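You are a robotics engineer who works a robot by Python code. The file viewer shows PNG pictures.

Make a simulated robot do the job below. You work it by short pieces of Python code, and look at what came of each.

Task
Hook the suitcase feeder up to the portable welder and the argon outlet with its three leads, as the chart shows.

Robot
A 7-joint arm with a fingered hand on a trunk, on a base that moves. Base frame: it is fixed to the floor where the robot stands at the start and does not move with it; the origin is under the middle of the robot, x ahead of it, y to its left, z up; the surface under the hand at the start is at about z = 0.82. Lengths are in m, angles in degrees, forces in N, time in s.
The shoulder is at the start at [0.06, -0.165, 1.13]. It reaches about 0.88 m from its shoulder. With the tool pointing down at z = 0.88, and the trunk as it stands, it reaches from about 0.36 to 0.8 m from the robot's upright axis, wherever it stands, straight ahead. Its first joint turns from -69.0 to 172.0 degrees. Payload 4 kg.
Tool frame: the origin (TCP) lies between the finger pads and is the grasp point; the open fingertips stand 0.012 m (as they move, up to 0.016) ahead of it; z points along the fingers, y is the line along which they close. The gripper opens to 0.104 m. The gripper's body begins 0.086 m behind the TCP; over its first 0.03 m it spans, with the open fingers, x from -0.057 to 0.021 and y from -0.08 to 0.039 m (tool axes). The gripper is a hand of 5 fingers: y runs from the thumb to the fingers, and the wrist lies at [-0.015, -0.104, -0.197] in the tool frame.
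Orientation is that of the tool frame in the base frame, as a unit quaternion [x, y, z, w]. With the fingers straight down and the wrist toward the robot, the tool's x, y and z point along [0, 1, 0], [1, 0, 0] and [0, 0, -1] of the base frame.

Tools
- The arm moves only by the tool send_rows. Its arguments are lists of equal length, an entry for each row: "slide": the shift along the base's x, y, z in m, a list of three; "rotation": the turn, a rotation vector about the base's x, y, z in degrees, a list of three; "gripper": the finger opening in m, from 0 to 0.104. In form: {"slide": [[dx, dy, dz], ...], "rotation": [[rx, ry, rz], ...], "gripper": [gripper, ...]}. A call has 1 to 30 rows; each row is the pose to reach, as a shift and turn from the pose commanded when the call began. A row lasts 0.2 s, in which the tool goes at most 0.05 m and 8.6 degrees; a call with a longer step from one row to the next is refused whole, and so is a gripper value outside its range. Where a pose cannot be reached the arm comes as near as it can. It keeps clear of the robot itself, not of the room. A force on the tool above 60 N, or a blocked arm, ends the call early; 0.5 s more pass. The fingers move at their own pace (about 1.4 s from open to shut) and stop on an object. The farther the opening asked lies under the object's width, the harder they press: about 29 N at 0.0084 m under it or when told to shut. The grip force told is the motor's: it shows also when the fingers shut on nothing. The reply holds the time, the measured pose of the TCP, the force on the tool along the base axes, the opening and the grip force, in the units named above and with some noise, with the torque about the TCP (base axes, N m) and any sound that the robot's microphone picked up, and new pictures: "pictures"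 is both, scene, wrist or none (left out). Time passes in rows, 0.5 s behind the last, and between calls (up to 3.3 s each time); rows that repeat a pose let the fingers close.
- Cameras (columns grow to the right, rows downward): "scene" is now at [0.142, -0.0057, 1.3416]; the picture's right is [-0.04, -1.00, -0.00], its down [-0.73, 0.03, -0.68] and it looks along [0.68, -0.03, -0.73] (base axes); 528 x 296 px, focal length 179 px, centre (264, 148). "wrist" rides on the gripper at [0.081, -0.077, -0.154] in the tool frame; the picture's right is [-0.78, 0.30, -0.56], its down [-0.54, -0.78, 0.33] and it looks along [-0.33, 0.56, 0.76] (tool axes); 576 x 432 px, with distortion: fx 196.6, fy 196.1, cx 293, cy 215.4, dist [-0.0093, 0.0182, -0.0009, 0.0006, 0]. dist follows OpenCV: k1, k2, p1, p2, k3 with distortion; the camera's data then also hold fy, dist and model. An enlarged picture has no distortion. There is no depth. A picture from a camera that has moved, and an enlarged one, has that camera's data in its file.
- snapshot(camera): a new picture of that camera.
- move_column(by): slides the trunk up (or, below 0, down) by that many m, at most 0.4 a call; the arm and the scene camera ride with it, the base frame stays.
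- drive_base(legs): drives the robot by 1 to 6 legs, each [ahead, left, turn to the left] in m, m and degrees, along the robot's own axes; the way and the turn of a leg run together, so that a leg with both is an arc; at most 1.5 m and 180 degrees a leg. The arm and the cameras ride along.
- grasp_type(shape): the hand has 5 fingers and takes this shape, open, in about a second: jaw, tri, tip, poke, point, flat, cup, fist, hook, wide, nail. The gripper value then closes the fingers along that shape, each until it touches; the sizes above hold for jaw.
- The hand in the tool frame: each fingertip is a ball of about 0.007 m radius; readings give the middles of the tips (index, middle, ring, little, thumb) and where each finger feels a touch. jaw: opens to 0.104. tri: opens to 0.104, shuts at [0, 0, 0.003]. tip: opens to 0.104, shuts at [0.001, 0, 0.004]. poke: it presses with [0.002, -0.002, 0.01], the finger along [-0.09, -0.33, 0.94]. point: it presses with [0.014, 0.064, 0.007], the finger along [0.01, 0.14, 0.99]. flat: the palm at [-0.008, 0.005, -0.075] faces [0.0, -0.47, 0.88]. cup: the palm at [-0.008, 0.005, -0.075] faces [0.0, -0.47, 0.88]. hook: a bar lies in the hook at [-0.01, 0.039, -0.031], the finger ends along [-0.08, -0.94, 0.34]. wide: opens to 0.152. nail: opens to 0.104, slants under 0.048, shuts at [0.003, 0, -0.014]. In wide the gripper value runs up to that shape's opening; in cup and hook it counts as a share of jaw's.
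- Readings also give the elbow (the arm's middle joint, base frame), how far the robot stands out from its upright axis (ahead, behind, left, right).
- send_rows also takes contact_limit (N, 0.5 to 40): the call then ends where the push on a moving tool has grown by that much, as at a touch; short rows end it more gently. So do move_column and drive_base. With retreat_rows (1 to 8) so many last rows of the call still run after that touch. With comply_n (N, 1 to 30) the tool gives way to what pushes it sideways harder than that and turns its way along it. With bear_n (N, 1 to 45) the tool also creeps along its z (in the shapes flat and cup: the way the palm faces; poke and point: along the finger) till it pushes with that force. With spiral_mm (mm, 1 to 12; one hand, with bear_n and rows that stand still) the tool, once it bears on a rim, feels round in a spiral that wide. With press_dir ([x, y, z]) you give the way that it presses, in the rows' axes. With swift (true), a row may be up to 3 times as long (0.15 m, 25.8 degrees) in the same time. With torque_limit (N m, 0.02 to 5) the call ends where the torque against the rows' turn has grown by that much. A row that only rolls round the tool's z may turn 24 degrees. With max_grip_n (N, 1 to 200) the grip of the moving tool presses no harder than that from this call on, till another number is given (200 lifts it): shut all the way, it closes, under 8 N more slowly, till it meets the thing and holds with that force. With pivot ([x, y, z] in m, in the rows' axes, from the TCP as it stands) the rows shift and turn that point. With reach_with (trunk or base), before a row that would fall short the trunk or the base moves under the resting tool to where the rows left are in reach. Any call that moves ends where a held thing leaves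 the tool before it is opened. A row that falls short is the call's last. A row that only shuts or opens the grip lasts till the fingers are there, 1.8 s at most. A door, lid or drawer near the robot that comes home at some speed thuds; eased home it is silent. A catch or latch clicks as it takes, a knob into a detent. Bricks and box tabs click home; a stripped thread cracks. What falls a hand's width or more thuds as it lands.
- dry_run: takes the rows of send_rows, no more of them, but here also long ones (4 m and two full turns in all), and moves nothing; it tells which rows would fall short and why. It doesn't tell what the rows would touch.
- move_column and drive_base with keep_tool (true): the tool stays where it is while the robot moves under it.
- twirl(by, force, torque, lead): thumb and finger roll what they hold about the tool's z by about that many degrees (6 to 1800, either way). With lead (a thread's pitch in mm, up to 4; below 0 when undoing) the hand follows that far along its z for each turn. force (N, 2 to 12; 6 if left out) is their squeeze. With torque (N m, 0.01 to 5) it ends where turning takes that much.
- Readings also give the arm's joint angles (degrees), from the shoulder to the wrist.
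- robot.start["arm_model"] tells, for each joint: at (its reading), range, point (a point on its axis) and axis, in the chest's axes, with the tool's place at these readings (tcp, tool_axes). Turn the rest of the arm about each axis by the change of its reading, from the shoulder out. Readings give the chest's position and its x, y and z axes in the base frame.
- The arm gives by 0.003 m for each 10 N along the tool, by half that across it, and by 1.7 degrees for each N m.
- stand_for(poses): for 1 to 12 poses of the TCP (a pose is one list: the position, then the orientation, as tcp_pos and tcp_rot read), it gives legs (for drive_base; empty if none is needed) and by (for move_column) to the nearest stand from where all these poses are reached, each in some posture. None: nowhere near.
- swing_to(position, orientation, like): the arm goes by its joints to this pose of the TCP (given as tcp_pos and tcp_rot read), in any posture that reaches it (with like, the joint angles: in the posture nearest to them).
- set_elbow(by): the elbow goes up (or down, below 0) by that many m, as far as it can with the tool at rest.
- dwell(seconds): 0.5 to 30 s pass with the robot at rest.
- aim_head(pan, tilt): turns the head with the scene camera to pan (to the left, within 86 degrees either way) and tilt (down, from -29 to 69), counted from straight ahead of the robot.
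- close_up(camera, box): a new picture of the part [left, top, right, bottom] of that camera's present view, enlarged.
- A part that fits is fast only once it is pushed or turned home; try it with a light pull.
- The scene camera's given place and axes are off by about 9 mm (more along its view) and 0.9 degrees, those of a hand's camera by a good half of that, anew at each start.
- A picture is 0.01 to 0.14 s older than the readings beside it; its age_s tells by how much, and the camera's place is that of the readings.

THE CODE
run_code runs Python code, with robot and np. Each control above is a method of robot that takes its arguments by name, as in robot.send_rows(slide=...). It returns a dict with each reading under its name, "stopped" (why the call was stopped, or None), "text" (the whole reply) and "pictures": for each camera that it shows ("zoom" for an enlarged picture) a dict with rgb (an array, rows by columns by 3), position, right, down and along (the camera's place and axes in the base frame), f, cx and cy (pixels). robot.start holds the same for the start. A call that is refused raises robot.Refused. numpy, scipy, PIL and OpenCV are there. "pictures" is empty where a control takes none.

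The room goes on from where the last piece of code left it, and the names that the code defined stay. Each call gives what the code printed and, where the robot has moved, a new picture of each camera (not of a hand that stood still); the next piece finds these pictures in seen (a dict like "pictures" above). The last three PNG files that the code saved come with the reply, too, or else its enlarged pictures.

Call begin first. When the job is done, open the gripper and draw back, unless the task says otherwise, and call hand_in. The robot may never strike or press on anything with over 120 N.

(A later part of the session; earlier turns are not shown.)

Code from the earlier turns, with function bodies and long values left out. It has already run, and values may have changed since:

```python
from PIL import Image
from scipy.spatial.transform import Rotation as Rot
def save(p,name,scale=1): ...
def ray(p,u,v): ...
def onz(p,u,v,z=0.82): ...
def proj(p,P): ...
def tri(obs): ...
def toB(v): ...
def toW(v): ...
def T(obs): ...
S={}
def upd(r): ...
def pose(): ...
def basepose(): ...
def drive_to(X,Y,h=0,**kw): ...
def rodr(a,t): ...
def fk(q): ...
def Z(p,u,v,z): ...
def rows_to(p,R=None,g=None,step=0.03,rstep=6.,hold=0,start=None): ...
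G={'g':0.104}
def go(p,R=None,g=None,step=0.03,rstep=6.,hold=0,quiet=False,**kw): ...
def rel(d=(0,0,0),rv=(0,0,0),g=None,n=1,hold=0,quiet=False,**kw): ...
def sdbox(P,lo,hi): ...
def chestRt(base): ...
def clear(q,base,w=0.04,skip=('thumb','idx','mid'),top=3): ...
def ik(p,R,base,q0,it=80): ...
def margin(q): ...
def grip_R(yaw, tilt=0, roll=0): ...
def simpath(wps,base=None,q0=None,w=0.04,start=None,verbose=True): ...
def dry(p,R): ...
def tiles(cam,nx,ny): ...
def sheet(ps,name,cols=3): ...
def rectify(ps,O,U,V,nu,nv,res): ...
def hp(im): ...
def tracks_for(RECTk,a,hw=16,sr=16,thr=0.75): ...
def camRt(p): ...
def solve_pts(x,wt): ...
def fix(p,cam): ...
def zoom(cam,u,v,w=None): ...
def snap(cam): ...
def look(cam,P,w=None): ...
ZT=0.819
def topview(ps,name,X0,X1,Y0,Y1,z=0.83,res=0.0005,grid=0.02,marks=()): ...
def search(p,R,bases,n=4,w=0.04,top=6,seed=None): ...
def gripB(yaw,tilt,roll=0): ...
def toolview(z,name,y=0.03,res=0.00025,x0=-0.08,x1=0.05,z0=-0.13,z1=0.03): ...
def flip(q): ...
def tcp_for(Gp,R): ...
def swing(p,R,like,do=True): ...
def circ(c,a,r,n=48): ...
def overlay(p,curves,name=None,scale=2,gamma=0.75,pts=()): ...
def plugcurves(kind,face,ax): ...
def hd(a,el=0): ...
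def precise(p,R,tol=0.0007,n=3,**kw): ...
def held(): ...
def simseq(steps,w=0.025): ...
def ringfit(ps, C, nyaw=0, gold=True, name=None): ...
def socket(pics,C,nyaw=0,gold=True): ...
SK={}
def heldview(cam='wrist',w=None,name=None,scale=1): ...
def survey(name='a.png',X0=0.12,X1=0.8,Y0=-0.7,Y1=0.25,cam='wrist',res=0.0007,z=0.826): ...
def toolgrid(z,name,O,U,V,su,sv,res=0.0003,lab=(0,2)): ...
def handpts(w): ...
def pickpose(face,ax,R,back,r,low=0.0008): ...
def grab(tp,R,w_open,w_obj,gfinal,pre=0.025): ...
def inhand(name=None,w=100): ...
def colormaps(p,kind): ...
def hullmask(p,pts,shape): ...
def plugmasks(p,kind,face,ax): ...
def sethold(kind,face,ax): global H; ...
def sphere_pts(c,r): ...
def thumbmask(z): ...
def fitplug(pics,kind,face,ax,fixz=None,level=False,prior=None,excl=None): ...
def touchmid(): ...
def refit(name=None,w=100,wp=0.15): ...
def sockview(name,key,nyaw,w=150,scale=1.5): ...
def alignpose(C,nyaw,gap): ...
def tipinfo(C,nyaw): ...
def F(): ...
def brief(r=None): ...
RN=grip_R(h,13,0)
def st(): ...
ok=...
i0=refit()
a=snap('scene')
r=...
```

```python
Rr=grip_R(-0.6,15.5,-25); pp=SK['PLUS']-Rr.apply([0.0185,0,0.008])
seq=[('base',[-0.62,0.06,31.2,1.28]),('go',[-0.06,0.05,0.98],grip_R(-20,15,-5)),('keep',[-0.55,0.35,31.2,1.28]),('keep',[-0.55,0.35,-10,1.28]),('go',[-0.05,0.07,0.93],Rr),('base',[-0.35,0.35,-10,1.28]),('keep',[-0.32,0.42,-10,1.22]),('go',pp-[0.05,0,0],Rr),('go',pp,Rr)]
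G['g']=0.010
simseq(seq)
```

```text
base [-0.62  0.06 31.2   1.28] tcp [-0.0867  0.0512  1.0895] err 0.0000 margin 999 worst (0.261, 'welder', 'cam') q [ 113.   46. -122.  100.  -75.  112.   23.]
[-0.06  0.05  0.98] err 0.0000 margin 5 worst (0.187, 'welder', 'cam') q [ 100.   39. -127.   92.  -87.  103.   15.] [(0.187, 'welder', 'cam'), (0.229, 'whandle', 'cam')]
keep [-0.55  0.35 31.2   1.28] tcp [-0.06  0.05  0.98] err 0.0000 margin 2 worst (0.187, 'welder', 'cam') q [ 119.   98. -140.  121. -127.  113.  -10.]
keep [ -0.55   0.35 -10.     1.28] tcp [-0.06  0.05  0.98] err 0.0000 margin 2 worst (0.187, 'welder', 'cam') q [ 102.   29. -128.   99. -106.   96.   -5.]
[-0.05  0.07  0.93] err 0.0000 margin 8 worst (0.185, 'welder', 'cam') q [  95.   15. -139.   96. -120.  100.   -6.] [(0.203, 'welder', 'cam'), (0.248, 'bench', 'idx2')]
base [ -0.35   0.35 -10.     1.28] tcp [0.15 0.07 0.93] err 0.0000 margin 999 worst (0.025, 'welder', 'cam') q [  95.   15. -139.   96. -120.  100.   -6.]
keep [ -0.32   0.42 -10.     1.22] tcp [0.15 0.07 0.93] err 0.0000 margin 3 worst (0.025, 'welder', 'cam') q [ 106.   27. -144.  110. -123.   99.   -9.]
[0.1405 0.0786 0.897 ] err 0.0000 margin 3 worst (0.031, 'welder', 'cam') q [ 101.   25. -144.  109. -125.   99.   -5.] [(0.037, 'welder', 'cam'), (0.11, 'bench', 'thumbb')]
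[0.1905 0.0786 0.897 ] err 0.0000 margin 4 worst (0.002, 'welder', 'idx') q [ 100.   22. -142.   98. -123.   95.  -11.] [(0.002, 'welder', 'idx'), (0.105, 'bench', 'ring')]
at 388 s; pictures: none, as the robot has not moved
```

```python
def chk(r):
    st()
    if r['stopped']: raise RuntimeError(r['stopped'])
chk(upd(robot.move_column(by=-0.125)))
chk(go([-0.06,0.05,0.98],grip_R(-20,15,-5),step=0.02,rstep=4,quiet=True))
chk(drive_to(-0.6,0.2,5,keep_tool=True))
chk(go([-0.05,0.07,0.91],Rr,step=0.02,rstep=4,quiet=True))
chk(drive_to(-0.57,0.36,-15,keep_tool=True))
b=basepose(); print(b,S['joint angles'])
simseq([('base',[b[0]+0.15,b[1],b[2],b[3]]),('keep',[-0.35,0.38,b[2],1.25]),('go',pp-[0.05,0,0],Rr),('go',pp,Rr)])
chk(drive_to(b[0]+0.15,b[1],b[2],contact_limit=5))
upd(robot.aim_head(pan=-15,tilt=45))
save(snap('scene'),'a.png',2)
```

```text
391.5 [-0.0839  0.0433  1.0913] F [ 0.2 -0.4 -1. ] T [ 0.05 -0.02 -0.02] w 0.0188 g 28.7 [[0.0092, 0.0123, 0.0039], [-0.0082, 0.0131, 0.0019], None, None, [0.0008, -0.0123, 0.0022]] None [(0.264, 'welder', 'cam')]
    393.5 [-0.059   0.0521  0.9805] F [-0.4  0.4 -1. ] T [ 0.   -0.02  0.01] w 0.0188 g 29.3 [[0.0081, 0.0129, 0.0039], [-0.0071, 0.012, 0.002], None, None, [0.0017, -0.012, 0.0032]] None [(0.191, 'welder', 'cam')]
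    400.7 [-0.0606  0.0488  0.9806] F [-0.1  0.4 -1.7] T [-0.03 -0.01  0.  ] w 0.0188 g 29.1 [[0.009, 0.0128, 0.0035], [-0.0079, 0.0129, 0.0021], None, None, [0.0013, -0.0122, 0.0022]] None [(0.19, 'welder', 'cam')]
    403.4 [-0.0501  0.0716  0.9111] F [ 0.9 -0.1 -1.7] T [ 0.02 -0.03  0.02] w 0.0188 g 28.8 [[0.0091, 0.0129, 0.0039], [-0.0079, 0.0135, 0.0017], None, None, [0.0007, -0.0121, 0.0023]] None [(0.206, 'welder', 'cam')]
    410.1 [-0.0525  0.0687  0.9092] F [-0.4  0.1 -0.7] T [-0.02  0.02  0.  ] w 0.0188 g 28.5 [[0.0093, 0.0132, 0.0038], [-0.0075, 0.0131, 0.002], None, None, [0.0013, -0.0123, 0.0019]] None [(0.206, 'welder', 'cam')]
(np.float64(-0.5706744631410288), np.float64(0.35694522985844584), np.float64(-15.15224750632143), np.float64(1.2859)) [89.6, 8.5, -136.9, 86.3, -123.7, 97.7, -11.4]
base [ -0.4207   0.3569 -15.1522   1.2859] tcp [0.0974 0.0688 0.9135] err 0.0000 margin 999 worst (0.062, 'welder', 'cam') q [  90.    8. -137.   86. -124.   98.  -11.]
keep [ -0.35     0.38   -15.1522   1.25  ] tcp [0.0974 0.0689 0.9135] err 0.0000 margin 8 worst (0.062, 'welder', 'cam') q [  96.   17. -139.  106. -124.  103.   -3.]
[0.1405 0.0786 0.897 ] err 0.0000 margin 9 worst (0.037, 'welder', 'cam') q [  93.   13. -138.   95. -124.  100.   -9.] [(0.037, 'welder', 'cam'), (0.11, 'bench', 'thumbb')]
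[0.1905 0.0786 0.897 ] err 0.0000 margin 10 worst (0.002, 'welder', 'idx') q [  92.    9. -136.   84. -123.   96.  -16.] [(0.002, 'welder', 'idx'), (0.105, 'bench', 'ring')]
    413.6 [0.0988 0.0682 0.9092] F [ 0.4  0.1 -1. ] T [ 0.   -0.05 -0.01] w 0.0188 g 29.5 [[0.0091, 0.0127, 0.0045], [-0.0082, 0.0129, 0.0013], None, None, [0.0016, -0.012, 0.002]] None [(0.063, 'welder', 'cam')]
at 415 s; pictures: scene, wrist, a.png
```

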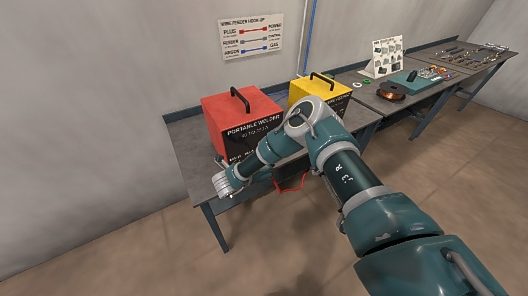

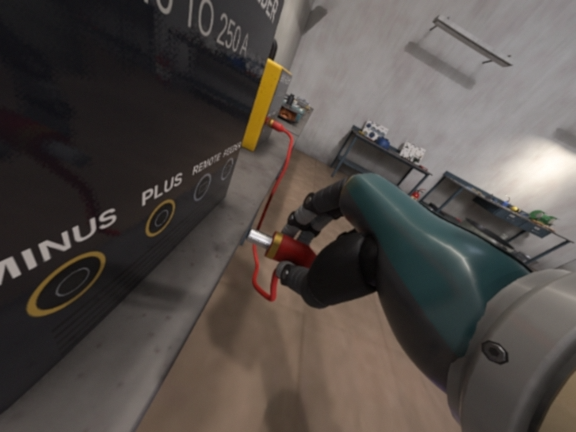

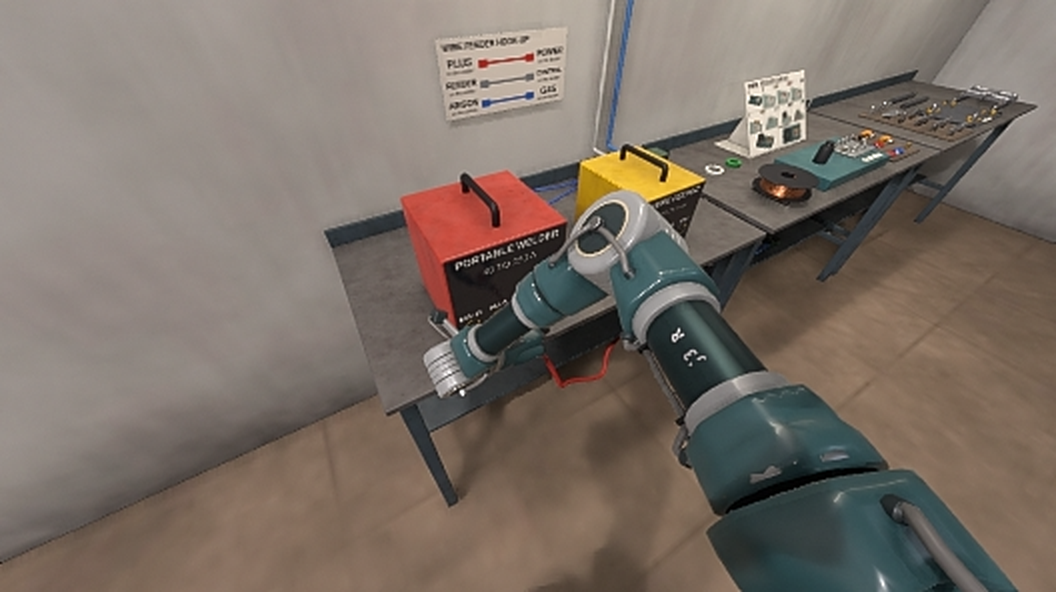

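```python
chk(drive_to(-0.35,0.38,basepose()[2],keep_tool=True)); chk(upd(robot.move_column(by=-0.035,keep_tool=True)))
def measure_socket(key,nyaw,gold=True,w=110):
    z=look('wrist',SK[key],w); P,sc,r,im=ringfit(z,SK[key],nyaw,gold); uv=proj(z,toW(P))
    o,d=ray(z,*uv); o=toB(o);d=toB(d); C=o+d*((SK[key]-o)@d)
    print('ring',key,'score',sc,'r',round(r,4),'on plane',((P-SK[key])*1000).round(1),'nearest on ray',((C-SK[key])*1000).round(1)); return z,uv,C
zA,uvA,CA=measure_socket('PLUS',-0.6)
i0=refit()
p1,R1=alignpose(CA,-0.6,0.03); precise(p1,R1,step=0.01,contact_limit=5)
zB,uvB,CB=measure_socket('PLUS',-0.6); print(T([(zA,*uvA),(zB,*uvB)]))
i1=refit(); sheet([i0,i1],'a.png',2)
SK['cur']=CB; zz=sockview('b.png','cur',-0.6)
```

```text
417.6 [0.0951 0.07   0.9089] F [-0.3  0.2 -1.7] T [-0.01  0.   -0.05] w 0.0187 g 29.0 [[0.0094, 0.0133, 0.0039], [-0.0085, 0.0129, 0.0027], None, None, [0.001, -0.0124, 0.0017]] None [(0.065, 'welder', 'cam')]
    418.8 [0.0954 0.0702 0.9088] F [-0.1  0.1 -1.2] T [-0.02  0.02  0.01] w 0.0187 g 29.1 [[0.0093, 0.013, 0.0044], [-0.0074, 0.0131, 0.0017], None, None, [0.0009, -0.0117, 0.0017]] None [(0.065, 'welder', 'cam')]
ring PLUS score 0.95 r 0.0156 on plane [ 0.   1.4 -1.6] nearest on ray [-0.1  1.5 -1.5]
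fit face [0.1173 0.0684 0.9061] heading -0.8 elev -0.7 loss 9.09
   in hand [0.0203 0.0001 0.0089] [ 0.9596 -0.0085  0.2812] off touch mid [-0.0002 -0.0004  0.0008]
t 422.4 | p [0.1368 0.0806 0.8976] x [0.96  0.103 0.26 ] z [ 0.279 -0.407 -0.87 ] | q [  93   13 -138   96 -125  100   -7] base [ -0.35    0.381 -15.21    1.253]
  F [ 0.5  0.4 -1.7] T [ 0.02 -0.03 -0.03] w 0.0187 g 29.2
  >> touch: [[0.009, 0.013, 0.0046], [-0.0079, 0.0131, 0.0024], -, -, [0.0001, -0.0121, 0.0017]]
ring PLUS score 0.95 r 0.0152 on plane [0.1 4.8 3.4] nearest on ray [ 1.3  0.6 -0.3]
(array([0.2118, 0.0765, 0.892 ]), [0.001, 0.001])
fit face [0.1592 0.0788 0.8938] heading -1.6 elev 0.3 loss 11.49
   in hand [ 0.0204 -0.0003  0.0103] [0.9583 0.0103 0.2857] off touch mid [-0.0005 -0.001   0.0016]
tip-socket (along, left, up) [-0.03    0.     -0.0003]
at 422 s; pictures: scene, wrist, a.png, b.png
```

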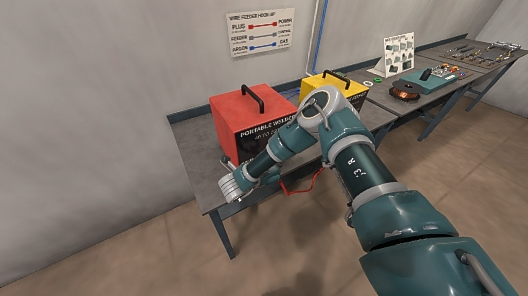

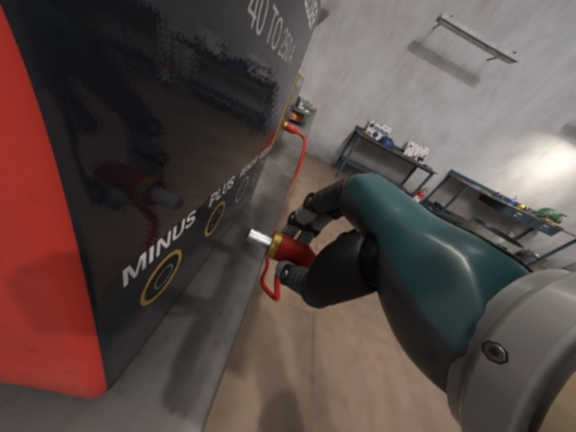

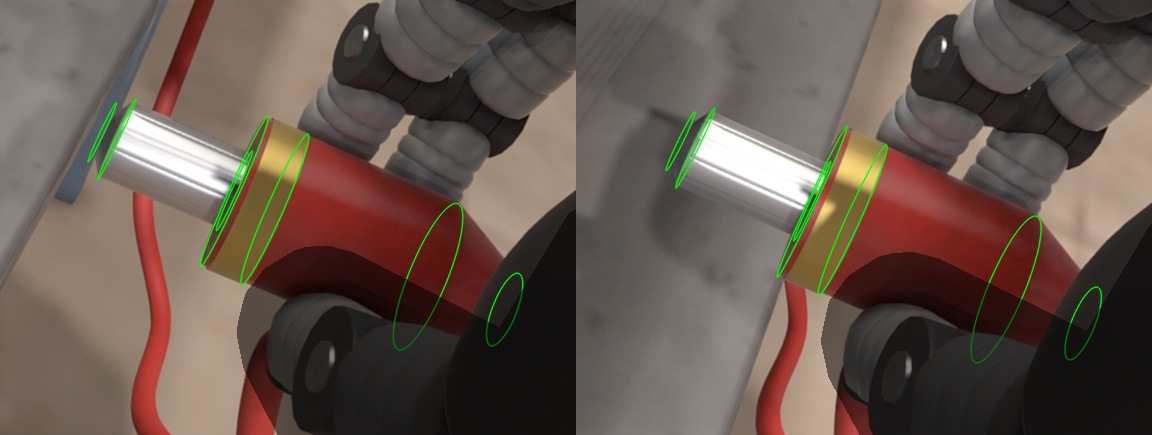

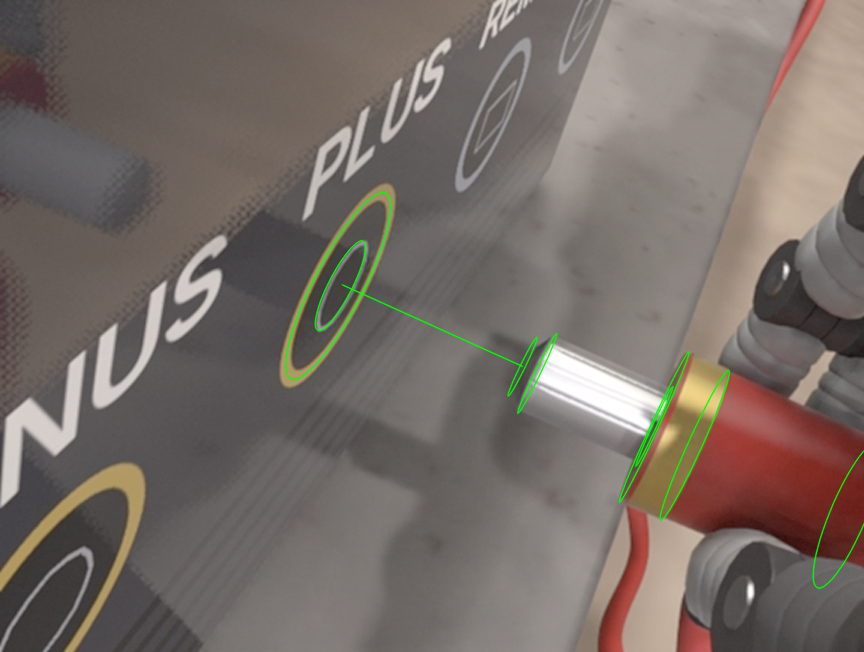

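```python
def enter(C,nyaw,depth=0.009):
    n=hd(nyaw); p1,R1=alignpose(C,nyaw,0.005); precise(p1,R1,step=0.008,contact_limit=4,tol=0.0009); tipinfo(C,nyaw)
    r=rel(n*(0.005+depth),n=12,hold=2,contact_limit=5); return tipinfo(C,nyaw)
def pushhome(C,nyaw,fmax=24,nmax=14,step=0.003):
    n=hd(nyaw); heard=False
    for i in range(nmax):
        f=F(); lat=f-n*(f@n)-[0,0,-1.0]; corr=np.clip(lat*0.00025,-.001,.001)*(np.abs(lat)>1.5)
        r=rel(n*step+corr,n=2,hold=3,quiet=True); st(); d=tipinfo(C,nyaw)
        if 'heard' in r['text']: print('   HEARD',r.get('heard')); heard=True; break
        if r['stopped'] or F()@n<-fmax or (d[0]<0.004 and F()@n<-7): break
    return heard
def pulltest(C,nyaw,fp=4.5):
    n=hd(nyaw); back=0
    for i in range(8):
        r=rel(-n*0.003,n=2,hold=3,quiet=True); back+=.003; print('   pull',round(F()@n,1),r.get('heard'),end=''); tipinfo(C,nyaw)
        if F()@n>fp: break
    rel(n*0.005,n=3,hold=2,quiet=True); st()
Cs=CB
d=enter(Cs,-0.6)
if not S['stopped'] and d[0]>0.004: heard=pushhome(Cs,-0.6)
sockview('b.png','cur',-0.6);
```

```text
t 425.9 | p [0.1612 0.0796 0.8984] x [0.959 0.121 0.256] z [ 0.283 -0.405 -0.87 ] | q [  95   13 -136   94 -125  100  -12] base [ -0.352   0.381 -15.21    1.233]
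  F [-0.8  0.1 -1.5] T [ 0.01 -0.03 -0.01] w 0.0187 g 29.0
  >> touch: [[0.0093, 0.0134, 0.0043], [-0.0078, 0.0139, 0.0017], -, -, [0.0017, -0.0121, 0.0019]]
   tip rel socket (in,left,up) mm [-5.5  0.1  0.3]
t 428.9 | p [0.1744 0.078  0.8977] x [0.961 0.118 0.252] z [ 0.278 -0.406 -0.87 ] | q [  92   13 -134   90 -127  100  -15] base [ -0.351   0.38  -15.216   1.239]
  F [-2.6 -1.  -3. ] T [ 0.01  0.05 -0.05] w 0.0187 g 28.9
  >> touch: [[0.0083, 0.0129, 0.0037], [-0.0081, 0.0138, 0.0019], -, -, [0.0011, -0.0109, 0.0021]]
   tip rel socket (in,left,up) mm [ 7.7 -1.6 -0.6]
    430.0 [0.1751 0.0788 0.898 ] F [-6.7 -0.1 -2.6] T [-0.02  0.05 -0.06] w 0.0187 g 28.9 [[0.008, 0.013, 0.0043], [-0.0077, 0.0125, 0.0022], None, None, [0.0002, -0.0118, 0.0023]] None [(0.018, 'welder', 'idx')]
   tip rel socket (in,left,up) mm [ 8.3 -0.8 -0.4]
    431.1 [0.1793 0.0782 0.8965] F [-4.9  0.4 -2.5] T [ 0.04  0.07 -0.03] w 0.0187 g 29.4 [[0.0091, 0.0131, 0.0042], [-0.0077, 0.0135, 0.002], None, None, [0.001, -0.0119, 0.0017]] None [(0.014, 'welder', 'idx')]
   tip rel socket (in,left,up) mm [12.5 -1.3 -1.8]
    432.3 [0.1819 0.0775 0.8964] F [-8.5 -0.5 -1.9] T [-0.04  0.03 -0.04] w 0.0187 g 29.1 [[0.009, 0.0131, 0.0044], [-0.0082, 0.0133, 0.0011], None, None, [0.0015, -0.0113, 0.0021]] None [(0.011, 'welder', 'idx')]
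   tip rel socket (in,left,up) mm [15.1 -2.1 -2. ]
    433.4 [0.1819 0.0779 0.8948] F [-12.6  -0.2  -2.2] T [ 0.03 -0.   -0.07] w 0.0189 g 28.9 [[0.0087, 0.0124, 0.0042], [-0.009, 0.0123, 0.0028], None, None, [0.0002, -0.0126, 0.0019]] None [(0.01, 'welder', 'idx')]
   tip rel socket (in,left,up) mm [15.1 -1.7 -3.6]
    434.5 [0.1844 0.0793 0.8956] F [-16.   -1.1  -1.4] T [-0.01  0.01 -0.09] w 0.019 g 28.5 [[0.0088, 0.0134, 0.0037], [-0.0086, 0.0129, 0.0017], None, None, [0.0, -0.0122, 0.0014]] None [(0.01, 'welder', 'idx')]
   tip rel socket (in,left,up) mm [17.7 -0.2 -2.8]
    435.6 [0.1884 0.0777 0.896 ] F [-13.   -0.8  -1.9] T [ 0.01 -0.06 -0.13] w 0.019 g 28.6 [[0.0092, 0.0127, 0.0041], [-0.0088, 0.0129, 0.0012], None, None, [-0.0008, -0.012, 0.0022]] None [(0.004, 'welder', 'idx')]
   tip rel socket (in,left,up) mm [21.7 -1.8 -2.2]
    436.7 [0.1908 0.0777 0.896 ] F [-16.1   0.2  -1.5] T [ 0.   -0.05 -0.18] w 0.019 g 28.7 [[0.0083, 0.0131, 0.0032], [-0.009, 0.0138, 0.0016], None, None, [-0.0016, -0.0122, 0.0018]] None [(0.002, 'welder', 'idx')]
   tip rel socket (in,left,up) mm [24.  -1.9 -2.2]
   HEARD snap
tip-socket (along, left, up) [ 0.024  -0.0019 -0.0022]
at 437 s; pictures: scene, wrist, b.png
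```

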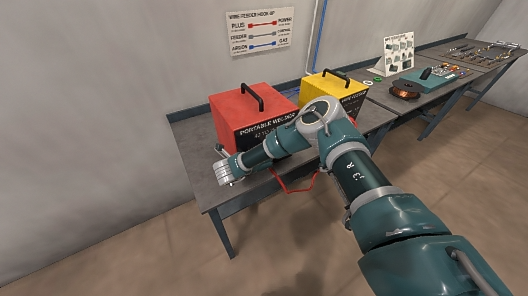

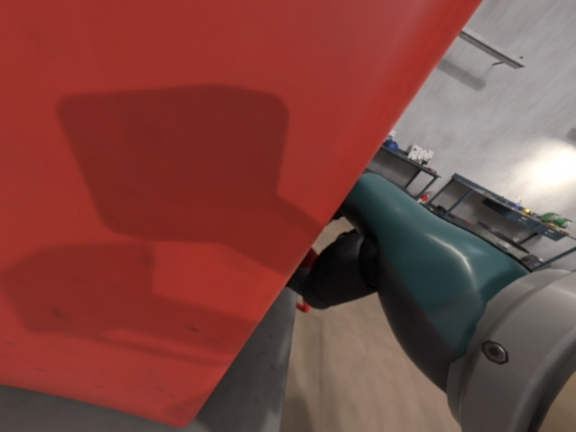

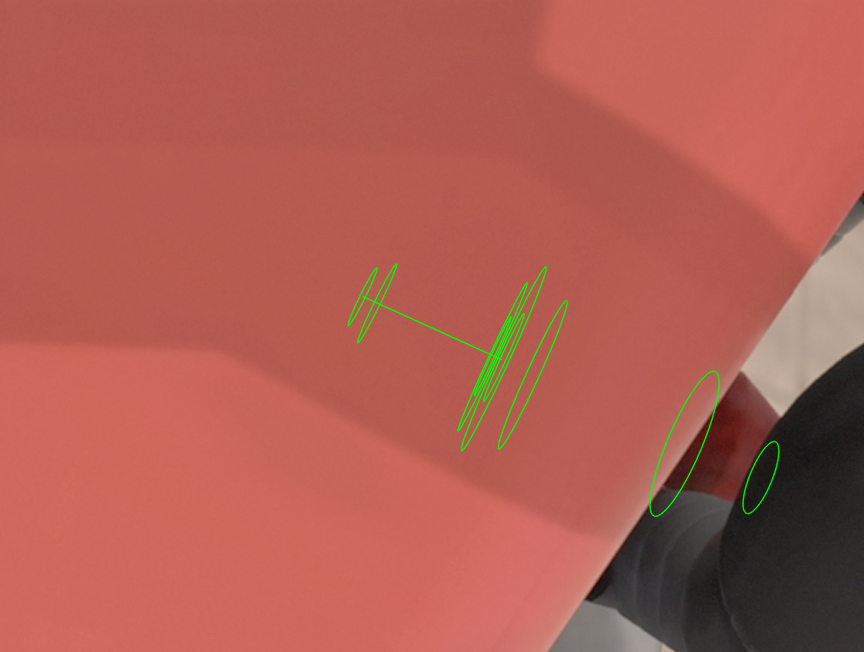

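```python
rel(hd(-0.6)*0.002,n=2,hold=2,quiet=True); st()
pulltest(Cs,-0.6)
rel(g=0.042,hold=2,quiet=True)
p,R=pose(); up=R.apply([0,0,-1.]); rel(up*0.04,n=4,quiet=True)
go([0.10,0.11,0.97],grip_R(0,20,-15),quiet=True); st()
zw=look('wrist',SK['PLUS'],120)
overlay(zw,plugcurves('red',SK['PLUS'],hd(-0.6)),'a.png',1.5);
```

```text
437.6 [0.1923 0.0779 0.8951] F [-17.1   0.8  -1.9] T [-0.   -0.06 -0.15] w 0.0194 g 29.0 [[0.0095, 0.0135, 0.0044], [-0.0097, 0.0121, 0.0014], None, None, [-0.0023, -0.0118, 0.0013]] None [(0.001, 'welder', 'idx')]
   pull -11.9 None   tip rel socket (in,left,up) mm [23.4 -0.7 -1.5]
   pull -8.3 None   tip rel socket (in,left,up) mm [23.  -0.8 -1.6]
   pull -1.4 None   tip rel socket (in,left,up) mm [22.8 -0.6 -2. ]
   pull 4.2 None   tip rel socket (in,left,up) mm [22.1 -0.4 -2.4]
   pull 10.2 None   tip rel socket (in,left,up) mm [22.3 -1.2 -1.7]
    444.5 [0.1882 0.0783 0.8953] F [ 2.8  2.4 -4.4] T [-0.01  0.03  0.07] w 0.0192 g 28.7 [[0.0074, 0.0133, 0.0045], [-0.008, 0.0115, 0.0017], None, None, [0.001, -0.012, 0.0024]] None [(0.004, 'welder', 'idx')]
    449.4 [0.0987 0.1087 0.9718] F [-0.1  0.4 -0.5] T [-0.01  0.04  0.  ] w 0.0434 g 0.0 [[0.0074, 0.0133, 0.0045], [-0.008, 0.0115, 0.0017], None, None, [0.001, -0.012, 0.0024]] None [(0.092, 'welder', 'cam')]
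at 449 s; pictures: scene, wrist, a.png
```

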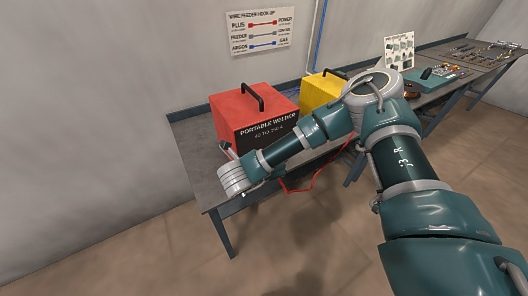

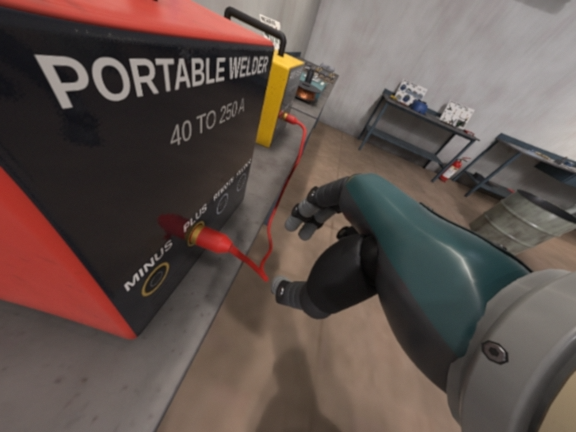

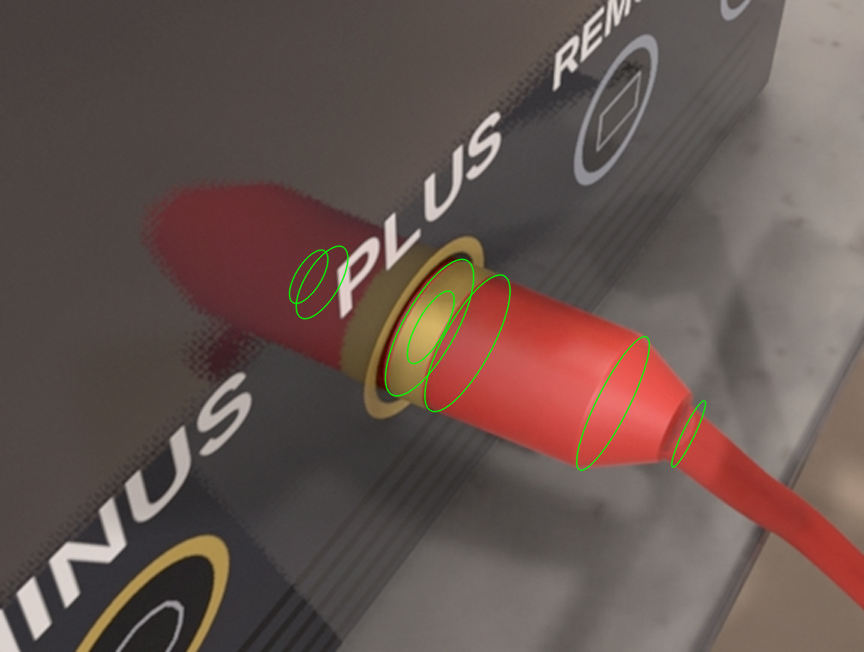

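```python
def upd(r):
    if 'tcp_pos' in r:
        for k in ('touch','heard','mean force'): S.pop(k,None)
    S.update({k:v for k,v in r.items() if k!='pictures'}); return r
simseq([('go',[0.05,0.11,1.1],grip_R(20,15,0)),('base',list(basepose()[:3])+[1.37]),('go',[0.1,0.1,1.25],grip_R(50,5,0))])
go([0.05,0.11,1.1],grip_R(20,15,0),quiet=True)
upd(robot.move_column(by=1.37-basepose()[3]))
go([0.12,0.15,1.25],grip_R(55,5,0),quiet=True); st()
drive_to(-0.35,-0.1,0); drive_to(-0.04,-0.1,0); st()
simseq([('go',[0.64,-0.12,1.17],grip_R(60,5,0))])
go([0.64,-0.12,1.17],grip_R(60,5,0),hold=1)
upd(robot.aim_head(pan=0,tilt=50))
tw=survey(X0=0.35,X1=0.8,Y0=-0.45,Y1=0.15,res=0.0005)
zg=look('wrist',[0.555,0.045,0.83],96); save(zg,'b.png',2)
```

```text
[0.05 0.11 1.1 ] err 0.0000 margin 10 worst (0.1, 'welder', 'idx') q [ 120.   50. -114.  134. -112.   94.  -39.] [(0.136, 'welder', 'idx'), (0.177, 'whandle', 'idx2')]
base [ -0.3516   0.3811 -15.2098   1.37  ] tcp [0.05   0.11   1.2255] err 0.0000 margin 999 worst (0.136, 'welder', 'idx') q [ 120.   50. -114.  134. -112.   94.  -39.]
[0.1  0.1  1.25] err 0.0000 margin 12 worst (0.164, 'whandle', 'idx') q [ 122.   52. -114.  122. -110.   80.  -82.] [(0.164, 'whandle', 'idx'), (0.173, 'welder', 'idx')]
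    456.0 [0.1232 0.1501 1.2517] F [-0.4  0.5  0.1] T [-0.02  0.01  0.01] w 0.0434 g 0.1 None None [(0.163, 'whandle', 'mid')]
    463.5 [ 0.4768 -0.2049  1.2515] F [-0.5  0.5  0.1] T [-0.03 -0.01  0.  ] w 0.0434 g 0.1 None None [(0.179, 'welder', 'thumb')]
[ 0.64 -0.12  1.17] err 0.0000 margin 28 worst (0.108, 'wall', 'idx2') q [ 103.   15. -113.   76. -111.   71.  -82.] [(0.108, 'wall', 'idx2'), (0.149, 'welder', 'thumb')]
t 465.6 | p [ 0.6408 -0.1183  1.1661] x [0.494 0.865 0.085] z [ 0.044  0.073 -0.996] | q [ 103   16 -112   77 -112   72  -81] base [-0.039 -0.098 -0.591  1.371]
  F [ 0.2 -0.2 -0.3] T [0.01 0.03 0.02] w 0.0434 g 0.0
at 467 s; pictures: scene, wrist, a.png, b.png
```

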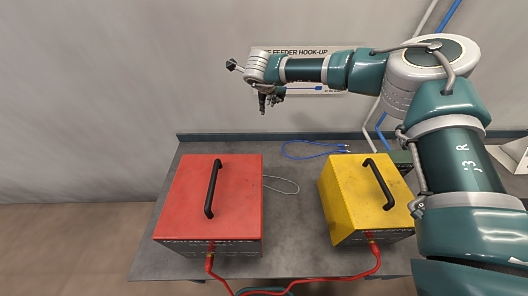

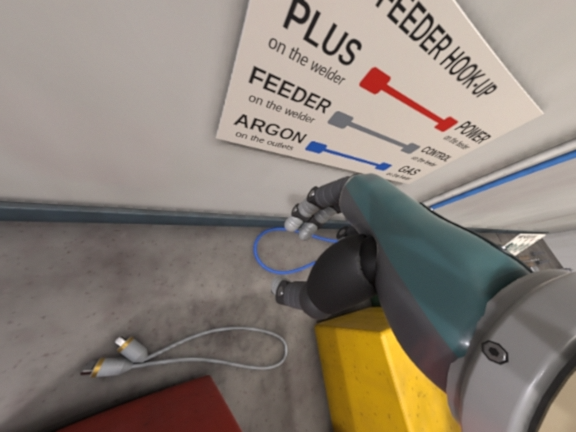

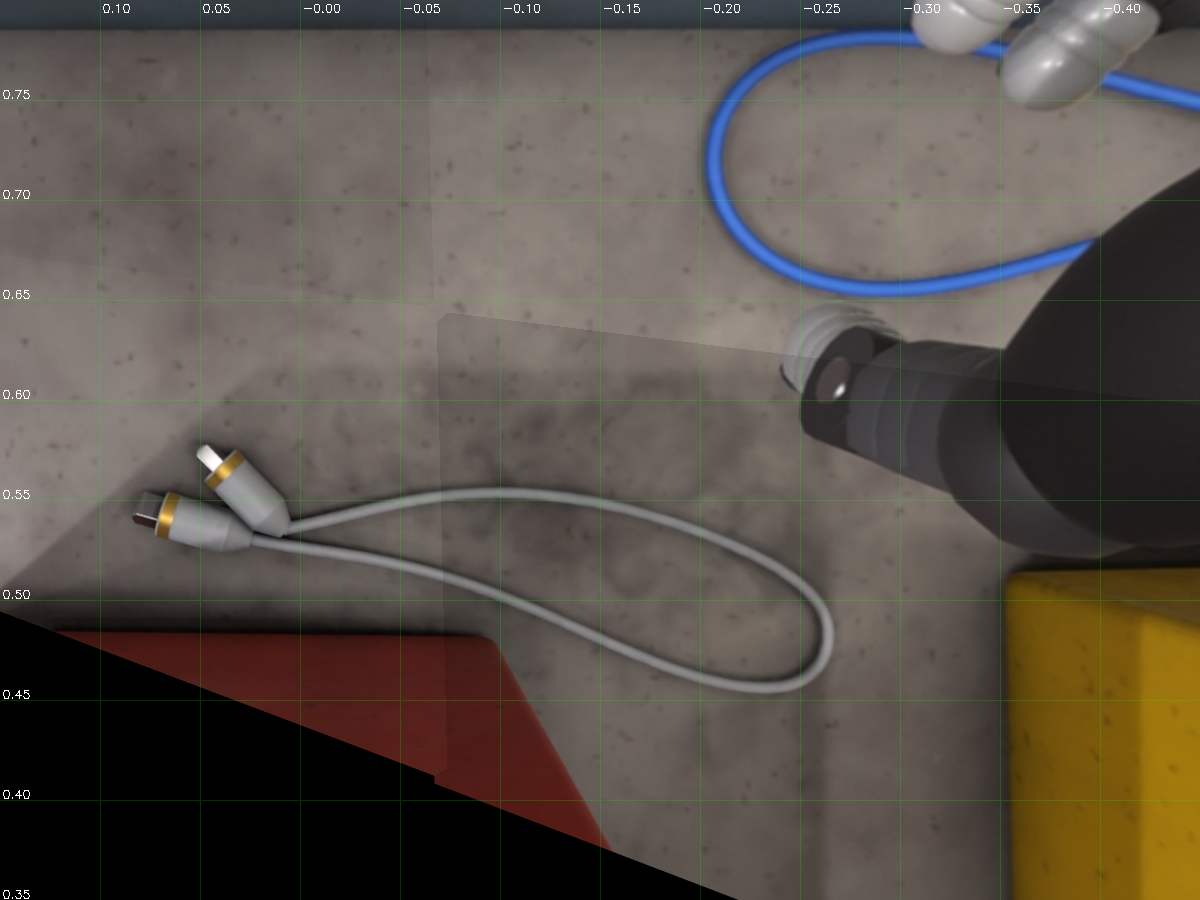

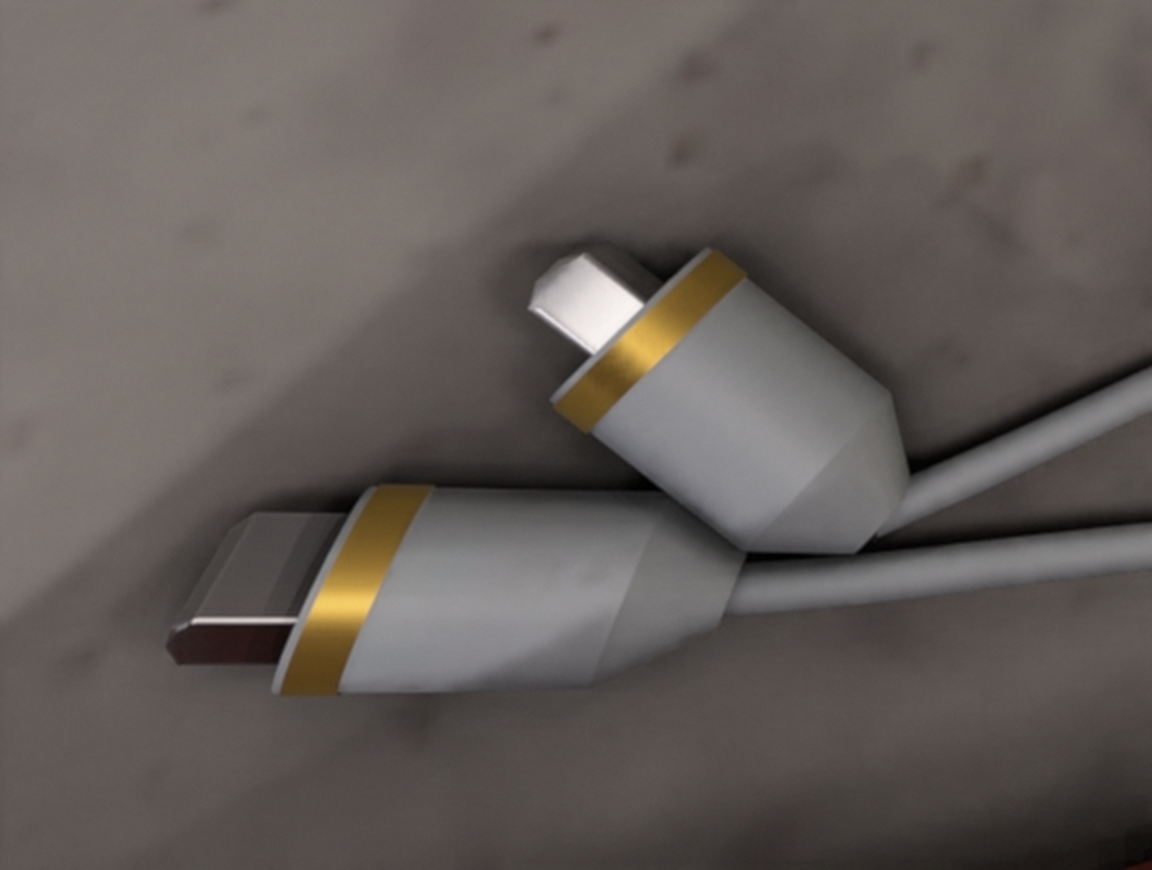

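```python
upd(robot.grasp_type(shape='tip')); G['g']=0.104
RP=grip_R(69,27); pp=np.array([0.466,-0.181,ZT+0.0125])-RP.apply([0,0,0.004])*[1,1,0]
seq=[('go',[0.5,-0.2,1.15],RP),('go',pp+[0,0,0.1],RP),('go',pp,RP),('go',[0.55,-0.27,0.92],grip_R(60,5)),('go',[0.56,-0.28,1.13],grip_R(60,5))]
simseq(seq)
go(*seq[0][1:],g=0.03,quiet=True); go(*seq[1][1:],quiet=True); st()
go(pp+[0,0,0.035],RP,step=0.01,contact_limit=4,hold=1); st()
zw=look('wrist',pp,140)
topview([zw],'a.png',0.40,0.54,-0.27,-0.10,0.8215,0.00025,marks=[pp+RP.apply([0,0,0.004])])
```

```text
[ 0.5  -0.2   1.15] err 0.0000 margin 21 worst (0.091, 'welder', 'thumb') q [ 102.   55. -114.  123. -137.   55.  -63.] [(0.101, 'welder', 'thumb'), (0.147, 'feeder', 'little')]
[ 0.4653 -0.1827  0.9315] err 0.0589 margin 1 worst (0.041, 'feeder', 'fore') q [  38.   48.  -75.  110. -163.   54.  -71.] [(0.041, 'feeder', 'fore'), (0.043, 'welder', 'cam')]
[ 0.4653 -0.1827  0.8315] err 0.0781 margin 1 worst (-0.009, 'feeder', 'fore') q [  -4.   -4.    0.   93. -163.   45. -156.] [(0.026, 'bench', 'little'), (0.039, 'welder', 'cam')]
[ 0.55 -0.27  0.92] err 0.0869 margin 1 worst (-0.011, 'feeder', 'fore') q [  66.   40. -100.   89. -151.   63.  -75.] [(0.028, 'feeder', 'kn'), (0.053, 'welder', 'cam')]
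[ 0.56 -0.28  1.13] err 0.0000 margin 14 worst (0.028, 'feeder', 'kn') q [  85.   48.  -92.  104. -131.   79.  -88.] [(0.111, 'feeder', 'mid'), (0.162, 'fhandle', 'little')]
    474.1 [ 0.4757 -0.1844  0.9904] F [-0.2 -0.3  0.3] T [-0.02 -0.    0.01] w 0.0317 g 0.2 None None [(0.066, 'fhandle', 'fore')]
t 474.8 | p [ 0.4763 -0.1854  0.985 ] x [0.32  0.832 0.454] z [ 0.16   0.425 -0.891] | q [  43   50  -73  115 -165   59  -75] base [-0.04  -0.1   -0.586  1.369]
  F [0.5 0.1 0.1] T [ 0.02 -0.02  0.01] w 0.0317 g 0.1
  >> out of reach, approached as far as the arm can: row 1 (row 1: joint 5 at its end (1 is at the shoulder); short by 0.004 m and 0.0 degrees)
    474.8 [ 0.4763 -0.1854  0.985 ] F [0.5 0.1 0.1] T [ 0.02 -0.02  0.01] w 0.0317 g 0.1 None None [(0.063, 'fhandle', 'fore')]
at 475 s; pictures: scene, wrist, a.png
```

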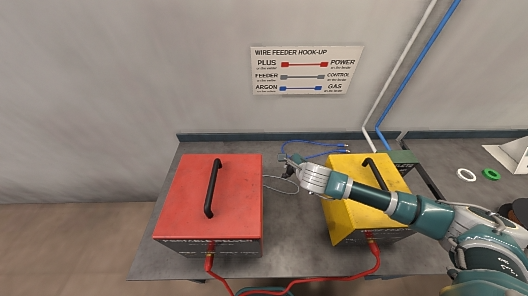

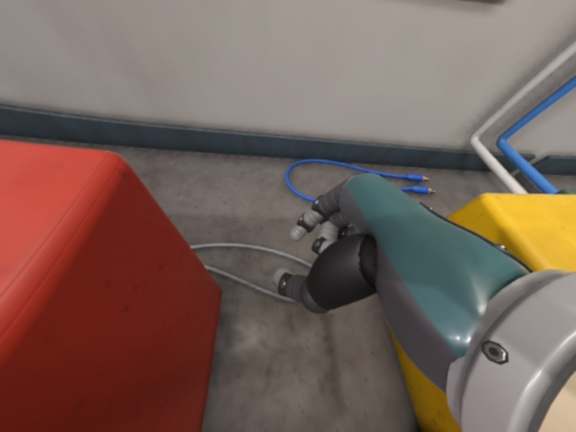

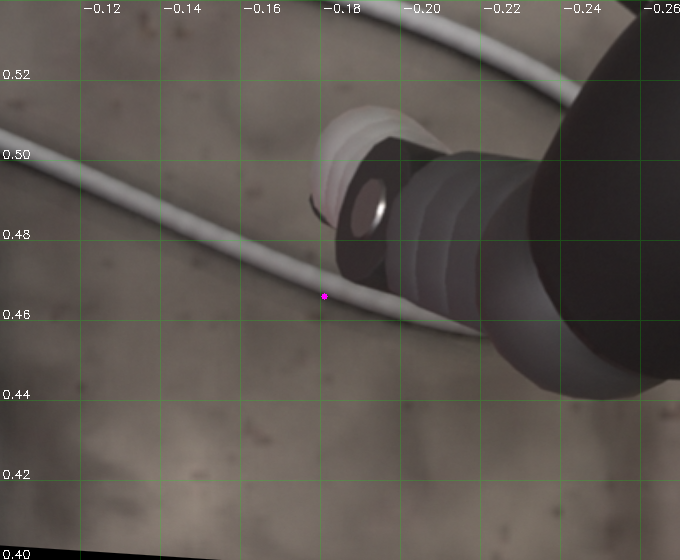

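```python
def evalpath(wps,base,q0,start,w):
    q=np.array(q0,float); p0,R0=start; worst=(9,);em=0;mm=999
    for p,R in wps:
        p=np.array(p,float); rv=(R*R0.inv()).as_rotvec(); n=int(max(2,np.linalg.norm(p-p0)/.025,np.linalg.norm(rv)/.12))
        for f in np.linspace(0,1,n+1)[1:]:
            q,e=ik(p0+(p-p0)*f,Rot.from_rotvec(rv*f)*R0,base,q,it=25); em=max(em,e); mm=min(mm,margin(q)); worst=min(worst,clear(q,base,w)[0])
        p0,R0=p,R
    return em,mm,worst,q
def sgo(p,R,minc=0.012,**kw):
    em,mm,worst,q=evalpath([(p,R)],basepose(),S['joint angles'],pose(),min(kw.get('g') or G['g'],S['width']+.02))
    if em>0.002 or worst[0]<minc: raise RuntimeError('refused: err %.4f margin %.0f worst %s q %s'%(em,mm,worst,q.round(0)))
    kw.setdefault('quiet',True); r=go(p,R,**kw); st()
    if r['stopped'] or 'out of reach' in r['text']: raise RuntimeError(r['text'][-300:])
    return r
def findbase(wps,bases,seed,w=0.03,top=8):
    out=[]
    for b in bases:
        q,e=ik(wps[0][0],wps[0][1],b,seed)
        if e>5e-4: continue
        em,mm,worst,q2=evalpath(wps[1:],b,q,(np.array(wps[0][0],float),wps[0][1]),w)
        if em<1e-3: out.append((min(mm,25)+400*min(worst[0],.04),round(mm),b,worst,q.round(0),q2.round(0)))
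    out.sort(key=lambda o:-o[0])
    for o in out[:top]: print(*o[1:])
go([0.5,-0.2,1.17],RP,quiet=True); st()
pp=np.array([0.470,-0.180,ZT+0.0125])-RP.apply([0,0,0.004])*[1,1,0]
wps=[([0.5,-0.2,1.12],RP),(pp,RP),([0.55,-0.27,0.93],grip_R(60,5)),([0.56,-0.28,1.13],grip_R(60,5)),([0.4,-0.28,1.13],grip_R(60,5)),([0.25,-0.26,0.9],grip_R(60,5))]
findbase(wps,[(X,Y,hh,z) for X in(-0.15,-0.25) for Y in(-0.1,-0.25) for hh in (0,20) for z in (1.2,1.3)],[105,30,-120,100,-120,60,-70])
```

```text
476.7 [ 0.4997 -0.2017  1.1691] F [-0.3  0.2  0.3] T [-0.01  0.06 -0.02] w 0.0317 g 0.0 None None [(0.113, 'welder', 'thumb')]
11 (-0.25, -0.1, 0, 1.3) (0.018, 'feeder', 'fore') [ 102.   32. -114.   72. -103.   39.  -97.] [  95.   39. -136.  114. -147.   65.  -46.]
13 (-0.25, -0.1, 0, 1.2) (-0.0, 'feeder', 'fore') [ 110.   31. -110.   69.  -94.   48. -106.] [ 109.   44. -134.  122. -135.   69.  -55.]
12 (-0.25, -0.25, 20, 1.3) (0.002, 'feeder', 'fore') [ 106.   43. -118.   83. -117.   49.  -74.] [  93.   38. -135.  117. -139.   78.  -31.]
1 (-0.25, -0.1, 20, 1.3) (0.017, 'feeder', 'fore') [ 112.   61. -123.   87. -112.   42.  -91.] [ 100.   66. -146.  123. -155.   68.  -43.]
14 (-0.25, -0.25, 20, 1.2) (-0.016, 'feeder', 'fore') [ 115.   42. -115.   81. -106.   56.  -84.] [ 108.   42. -133.  126. -128.   82.  -37.]
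14 (-0.15, -0.25, 0, 1.2) (-0.025, 'feeder', 'fore') [ 114.   24. -108.   91. -109.   59.  -73.] [ 105.   15. -126.  130. -124.   86.  -26.]
5 (-0.15, -0.25, 0, 1.3) (-0.012, 'feeder', 'fore') [ 105.   23. -112.   93. -122.   54.  -64.] [  89.   13. -131.  121. -139.   86.  -24.]
1 (-0.25, -0.1, 20, 1.2) (-0.001, 'feeder', 'fore') [ 121.   61. -119.   85. -102.   52. -100.] [ 120.   76. -146.  132. -142.   76.  -59.]
at 477 s; pictures: scene, wrist
```

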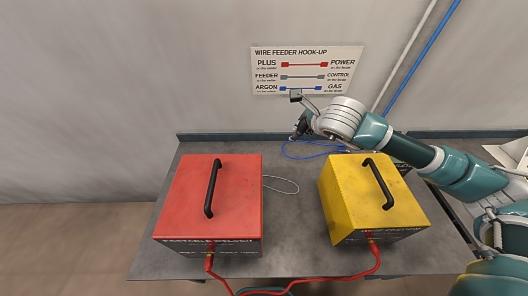

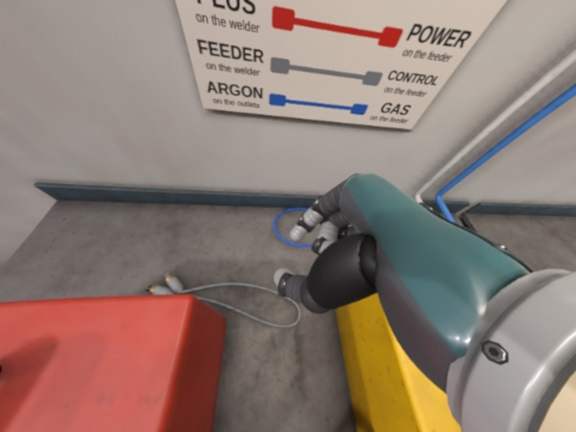

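```python
for RP_,xy in [(grip_R(69,27),(0.470,-0.180)),(grip_R(76,14),(0.459,-0.212))]:
    pp_=np.array([*xy,ZT+0.0125])-RP_.apply([0,0,0.004])*[1,1,0]
    wps=[([0.48,-0.21,1.1],RP_),(pp_,RP_),([0.54,-0.26,0.97],grip_R(60,5)),([0.54,-0.27,1.15],grip_R(60,5)),([0.4,-0.28,1.15],grip_R(60,5)),([0.25,-0.26,0.9],grip_R(60,5))]
    print(xy);findbase(wps,[(X,Y,hh,z) for X in(-0.2,-0.27) for Y in(-0.12,-0.02,0.08) for hh in (-15,0) for z in (1.26,1.33)],[105,30,-120,80,-110,45,-90],top=5)
```

```text
(0.47, -0.18)
13 (-0.2, 0.08, -15, 1.26) (0.022, 'bench', 'ring') [ 102.   36. -111.   71.  -84.   36. -128.] [ 100.   54. -134.  113. -147.   50.  -73.]
12 (-0.2, -0.02, -15, 1.26) (0.018, 'feeder', 'fore') [ 105.   28. -113.   78.  -97.   37. -106.] [ 100.   39. -135.  119. -147.   61.  -57.]
12 (-0.2, -0.12, -15, 1.33) (0.017, 'feeder', 'fore') [  99.   17. -115.   78. -115.   36.  -83.] [  89.   19. -135.  110. -149.   67.  -42.]
9 (-0.2, -0.02, -15, 1.33) (0.022, 'bench', 'ring') [  99.   27. -116.   77. -105.   31. -100.] [  90.   35. -136.  111. -155.   58.  -51.]
12 (-0.27, -0.12, 0, 1.26) (0.014, 'feeder', 'fore') [ 105.   30. -115.   72. -101.   40.  -97.] [ 101.   36. -135.  113. -139.   65.  -49.]
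(0.459, -0.212)
14 (-0.2, -0.02, -15, 1.26) (0.022, 'feeder', 'kn') [ 107.   23. -114.   73.  -93.   44. -120.] [  98.   40. -133.  119. -147.   62.  -58.]
14 (-0.2, 0.08, -15, 1.26) (0.022, 'feeder', 'kn') [ 105.   31. -113.   67.  -85.   44. -138.] [  99.   54. -133.  113. -147.   50.  -74.]
13 (-0.2, -0.12, -15, 1.33) (0.022, 'feeder', 'kn') [ 101.   12. -117.   73. -105.   43. -101.] [  88.   19. -134.  110. -149.   68.  -44.]
12 (-0.27, -0.12, 0, 1.26) (0.022, 'feeder', 'fore') [ 106.   25. -116.   65.  -94.   47. -114.] [ 100.   36. -135.  113. -139.   66.  -49.]
15 (-0.2, -0.12, -15, 1.26) (0.014, 'feeder', 'fore') [ 107.   13. -113.   73.  -98.   48. -107.] [  98.   21. -132.  118. -141.   69.  -46.]
at 477 s; pictures: none, as the robot has not moved
```

```python
sgo([0.52,-0.2,1.3],grip_R(76,10))
drive_to(-0.2,-0.02,-15); upd(robot.move_column(by=1.28-basepose()[3])); st()
RP=grip_R(76,14); pc=np.array([0.459,-0.212,ZT+0.0125]); pp=pc-RP.apply([0,0,0.004])*[1,1,0]
sgo([0.47,-0.21,1.15],RP); sgo(pp+[0,0,0.1],RP); sgo(pp+[0,0,0.035],RP,step=0.01,contact_limit=4,hold=1); brief()
upd(robot.aim_head(pan=-5,tilt=45))
zw=look('wrist',pp,140)
topview([zw],'a.png',0.40,0.54,-0.28,-0.12,0.8215,0.00025,marks=[pc])
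```

```text
478.2 [ 0.5217 -0.2013  1.3008] F [-0.1  0.2 -0.1] T [-0.   -0.01  0.03] w 0.0317 g 0.1 None None [(0.206, 'fhandle', 'upper')]
    482.7 [ 0.3182 -0.2574  1.2112] F [ 0.1 -0.5  1. ] T [ 0.01 -0.03 -0.03] w 0.0317 g 0.1 None None [(0.181, 'welder', 'thumb')]
    484.3 [ 0.4721 -0.2081  1.1503] F [-0.1 -0.3  0.5] T [-0.04  0.01  0.02] w 0.0317 g 0.1 None None [(0.109, 'welder', 'thumb')]
    486.4 [ 0.4565 -0.2136  0.9318] F [-0.2  0.4  0.1] T [0.03 0.01 0.03] w 0.0317 g 0.0 None None [(0.038, 'welder', 'cam')]
    489.5 [ 0.4601 -0.2135  0.867 ] F [ 0.5 -0.7 -0.1] T [ 0.    0.01 -0.01] w 0.0317 g 0.2 None None [(0.019, 'feeder', 'fore')]
t 489.5 | p [ 0.4601 -0.2135  0.867 ] x [0.236 0.941 0.245] z [ 0.061  0.237 -0.97 ] | q [  59   22  -74   66 -138   46 -125] base [ -0.201  -0.021 -14.771   1.278]
  F [ 0.5 -0.7 -0.1] T [ 0.    0.01 -0.01] w 0.0317 g 0.2
at 491 s; pictures: scene, wrist, a.png
```

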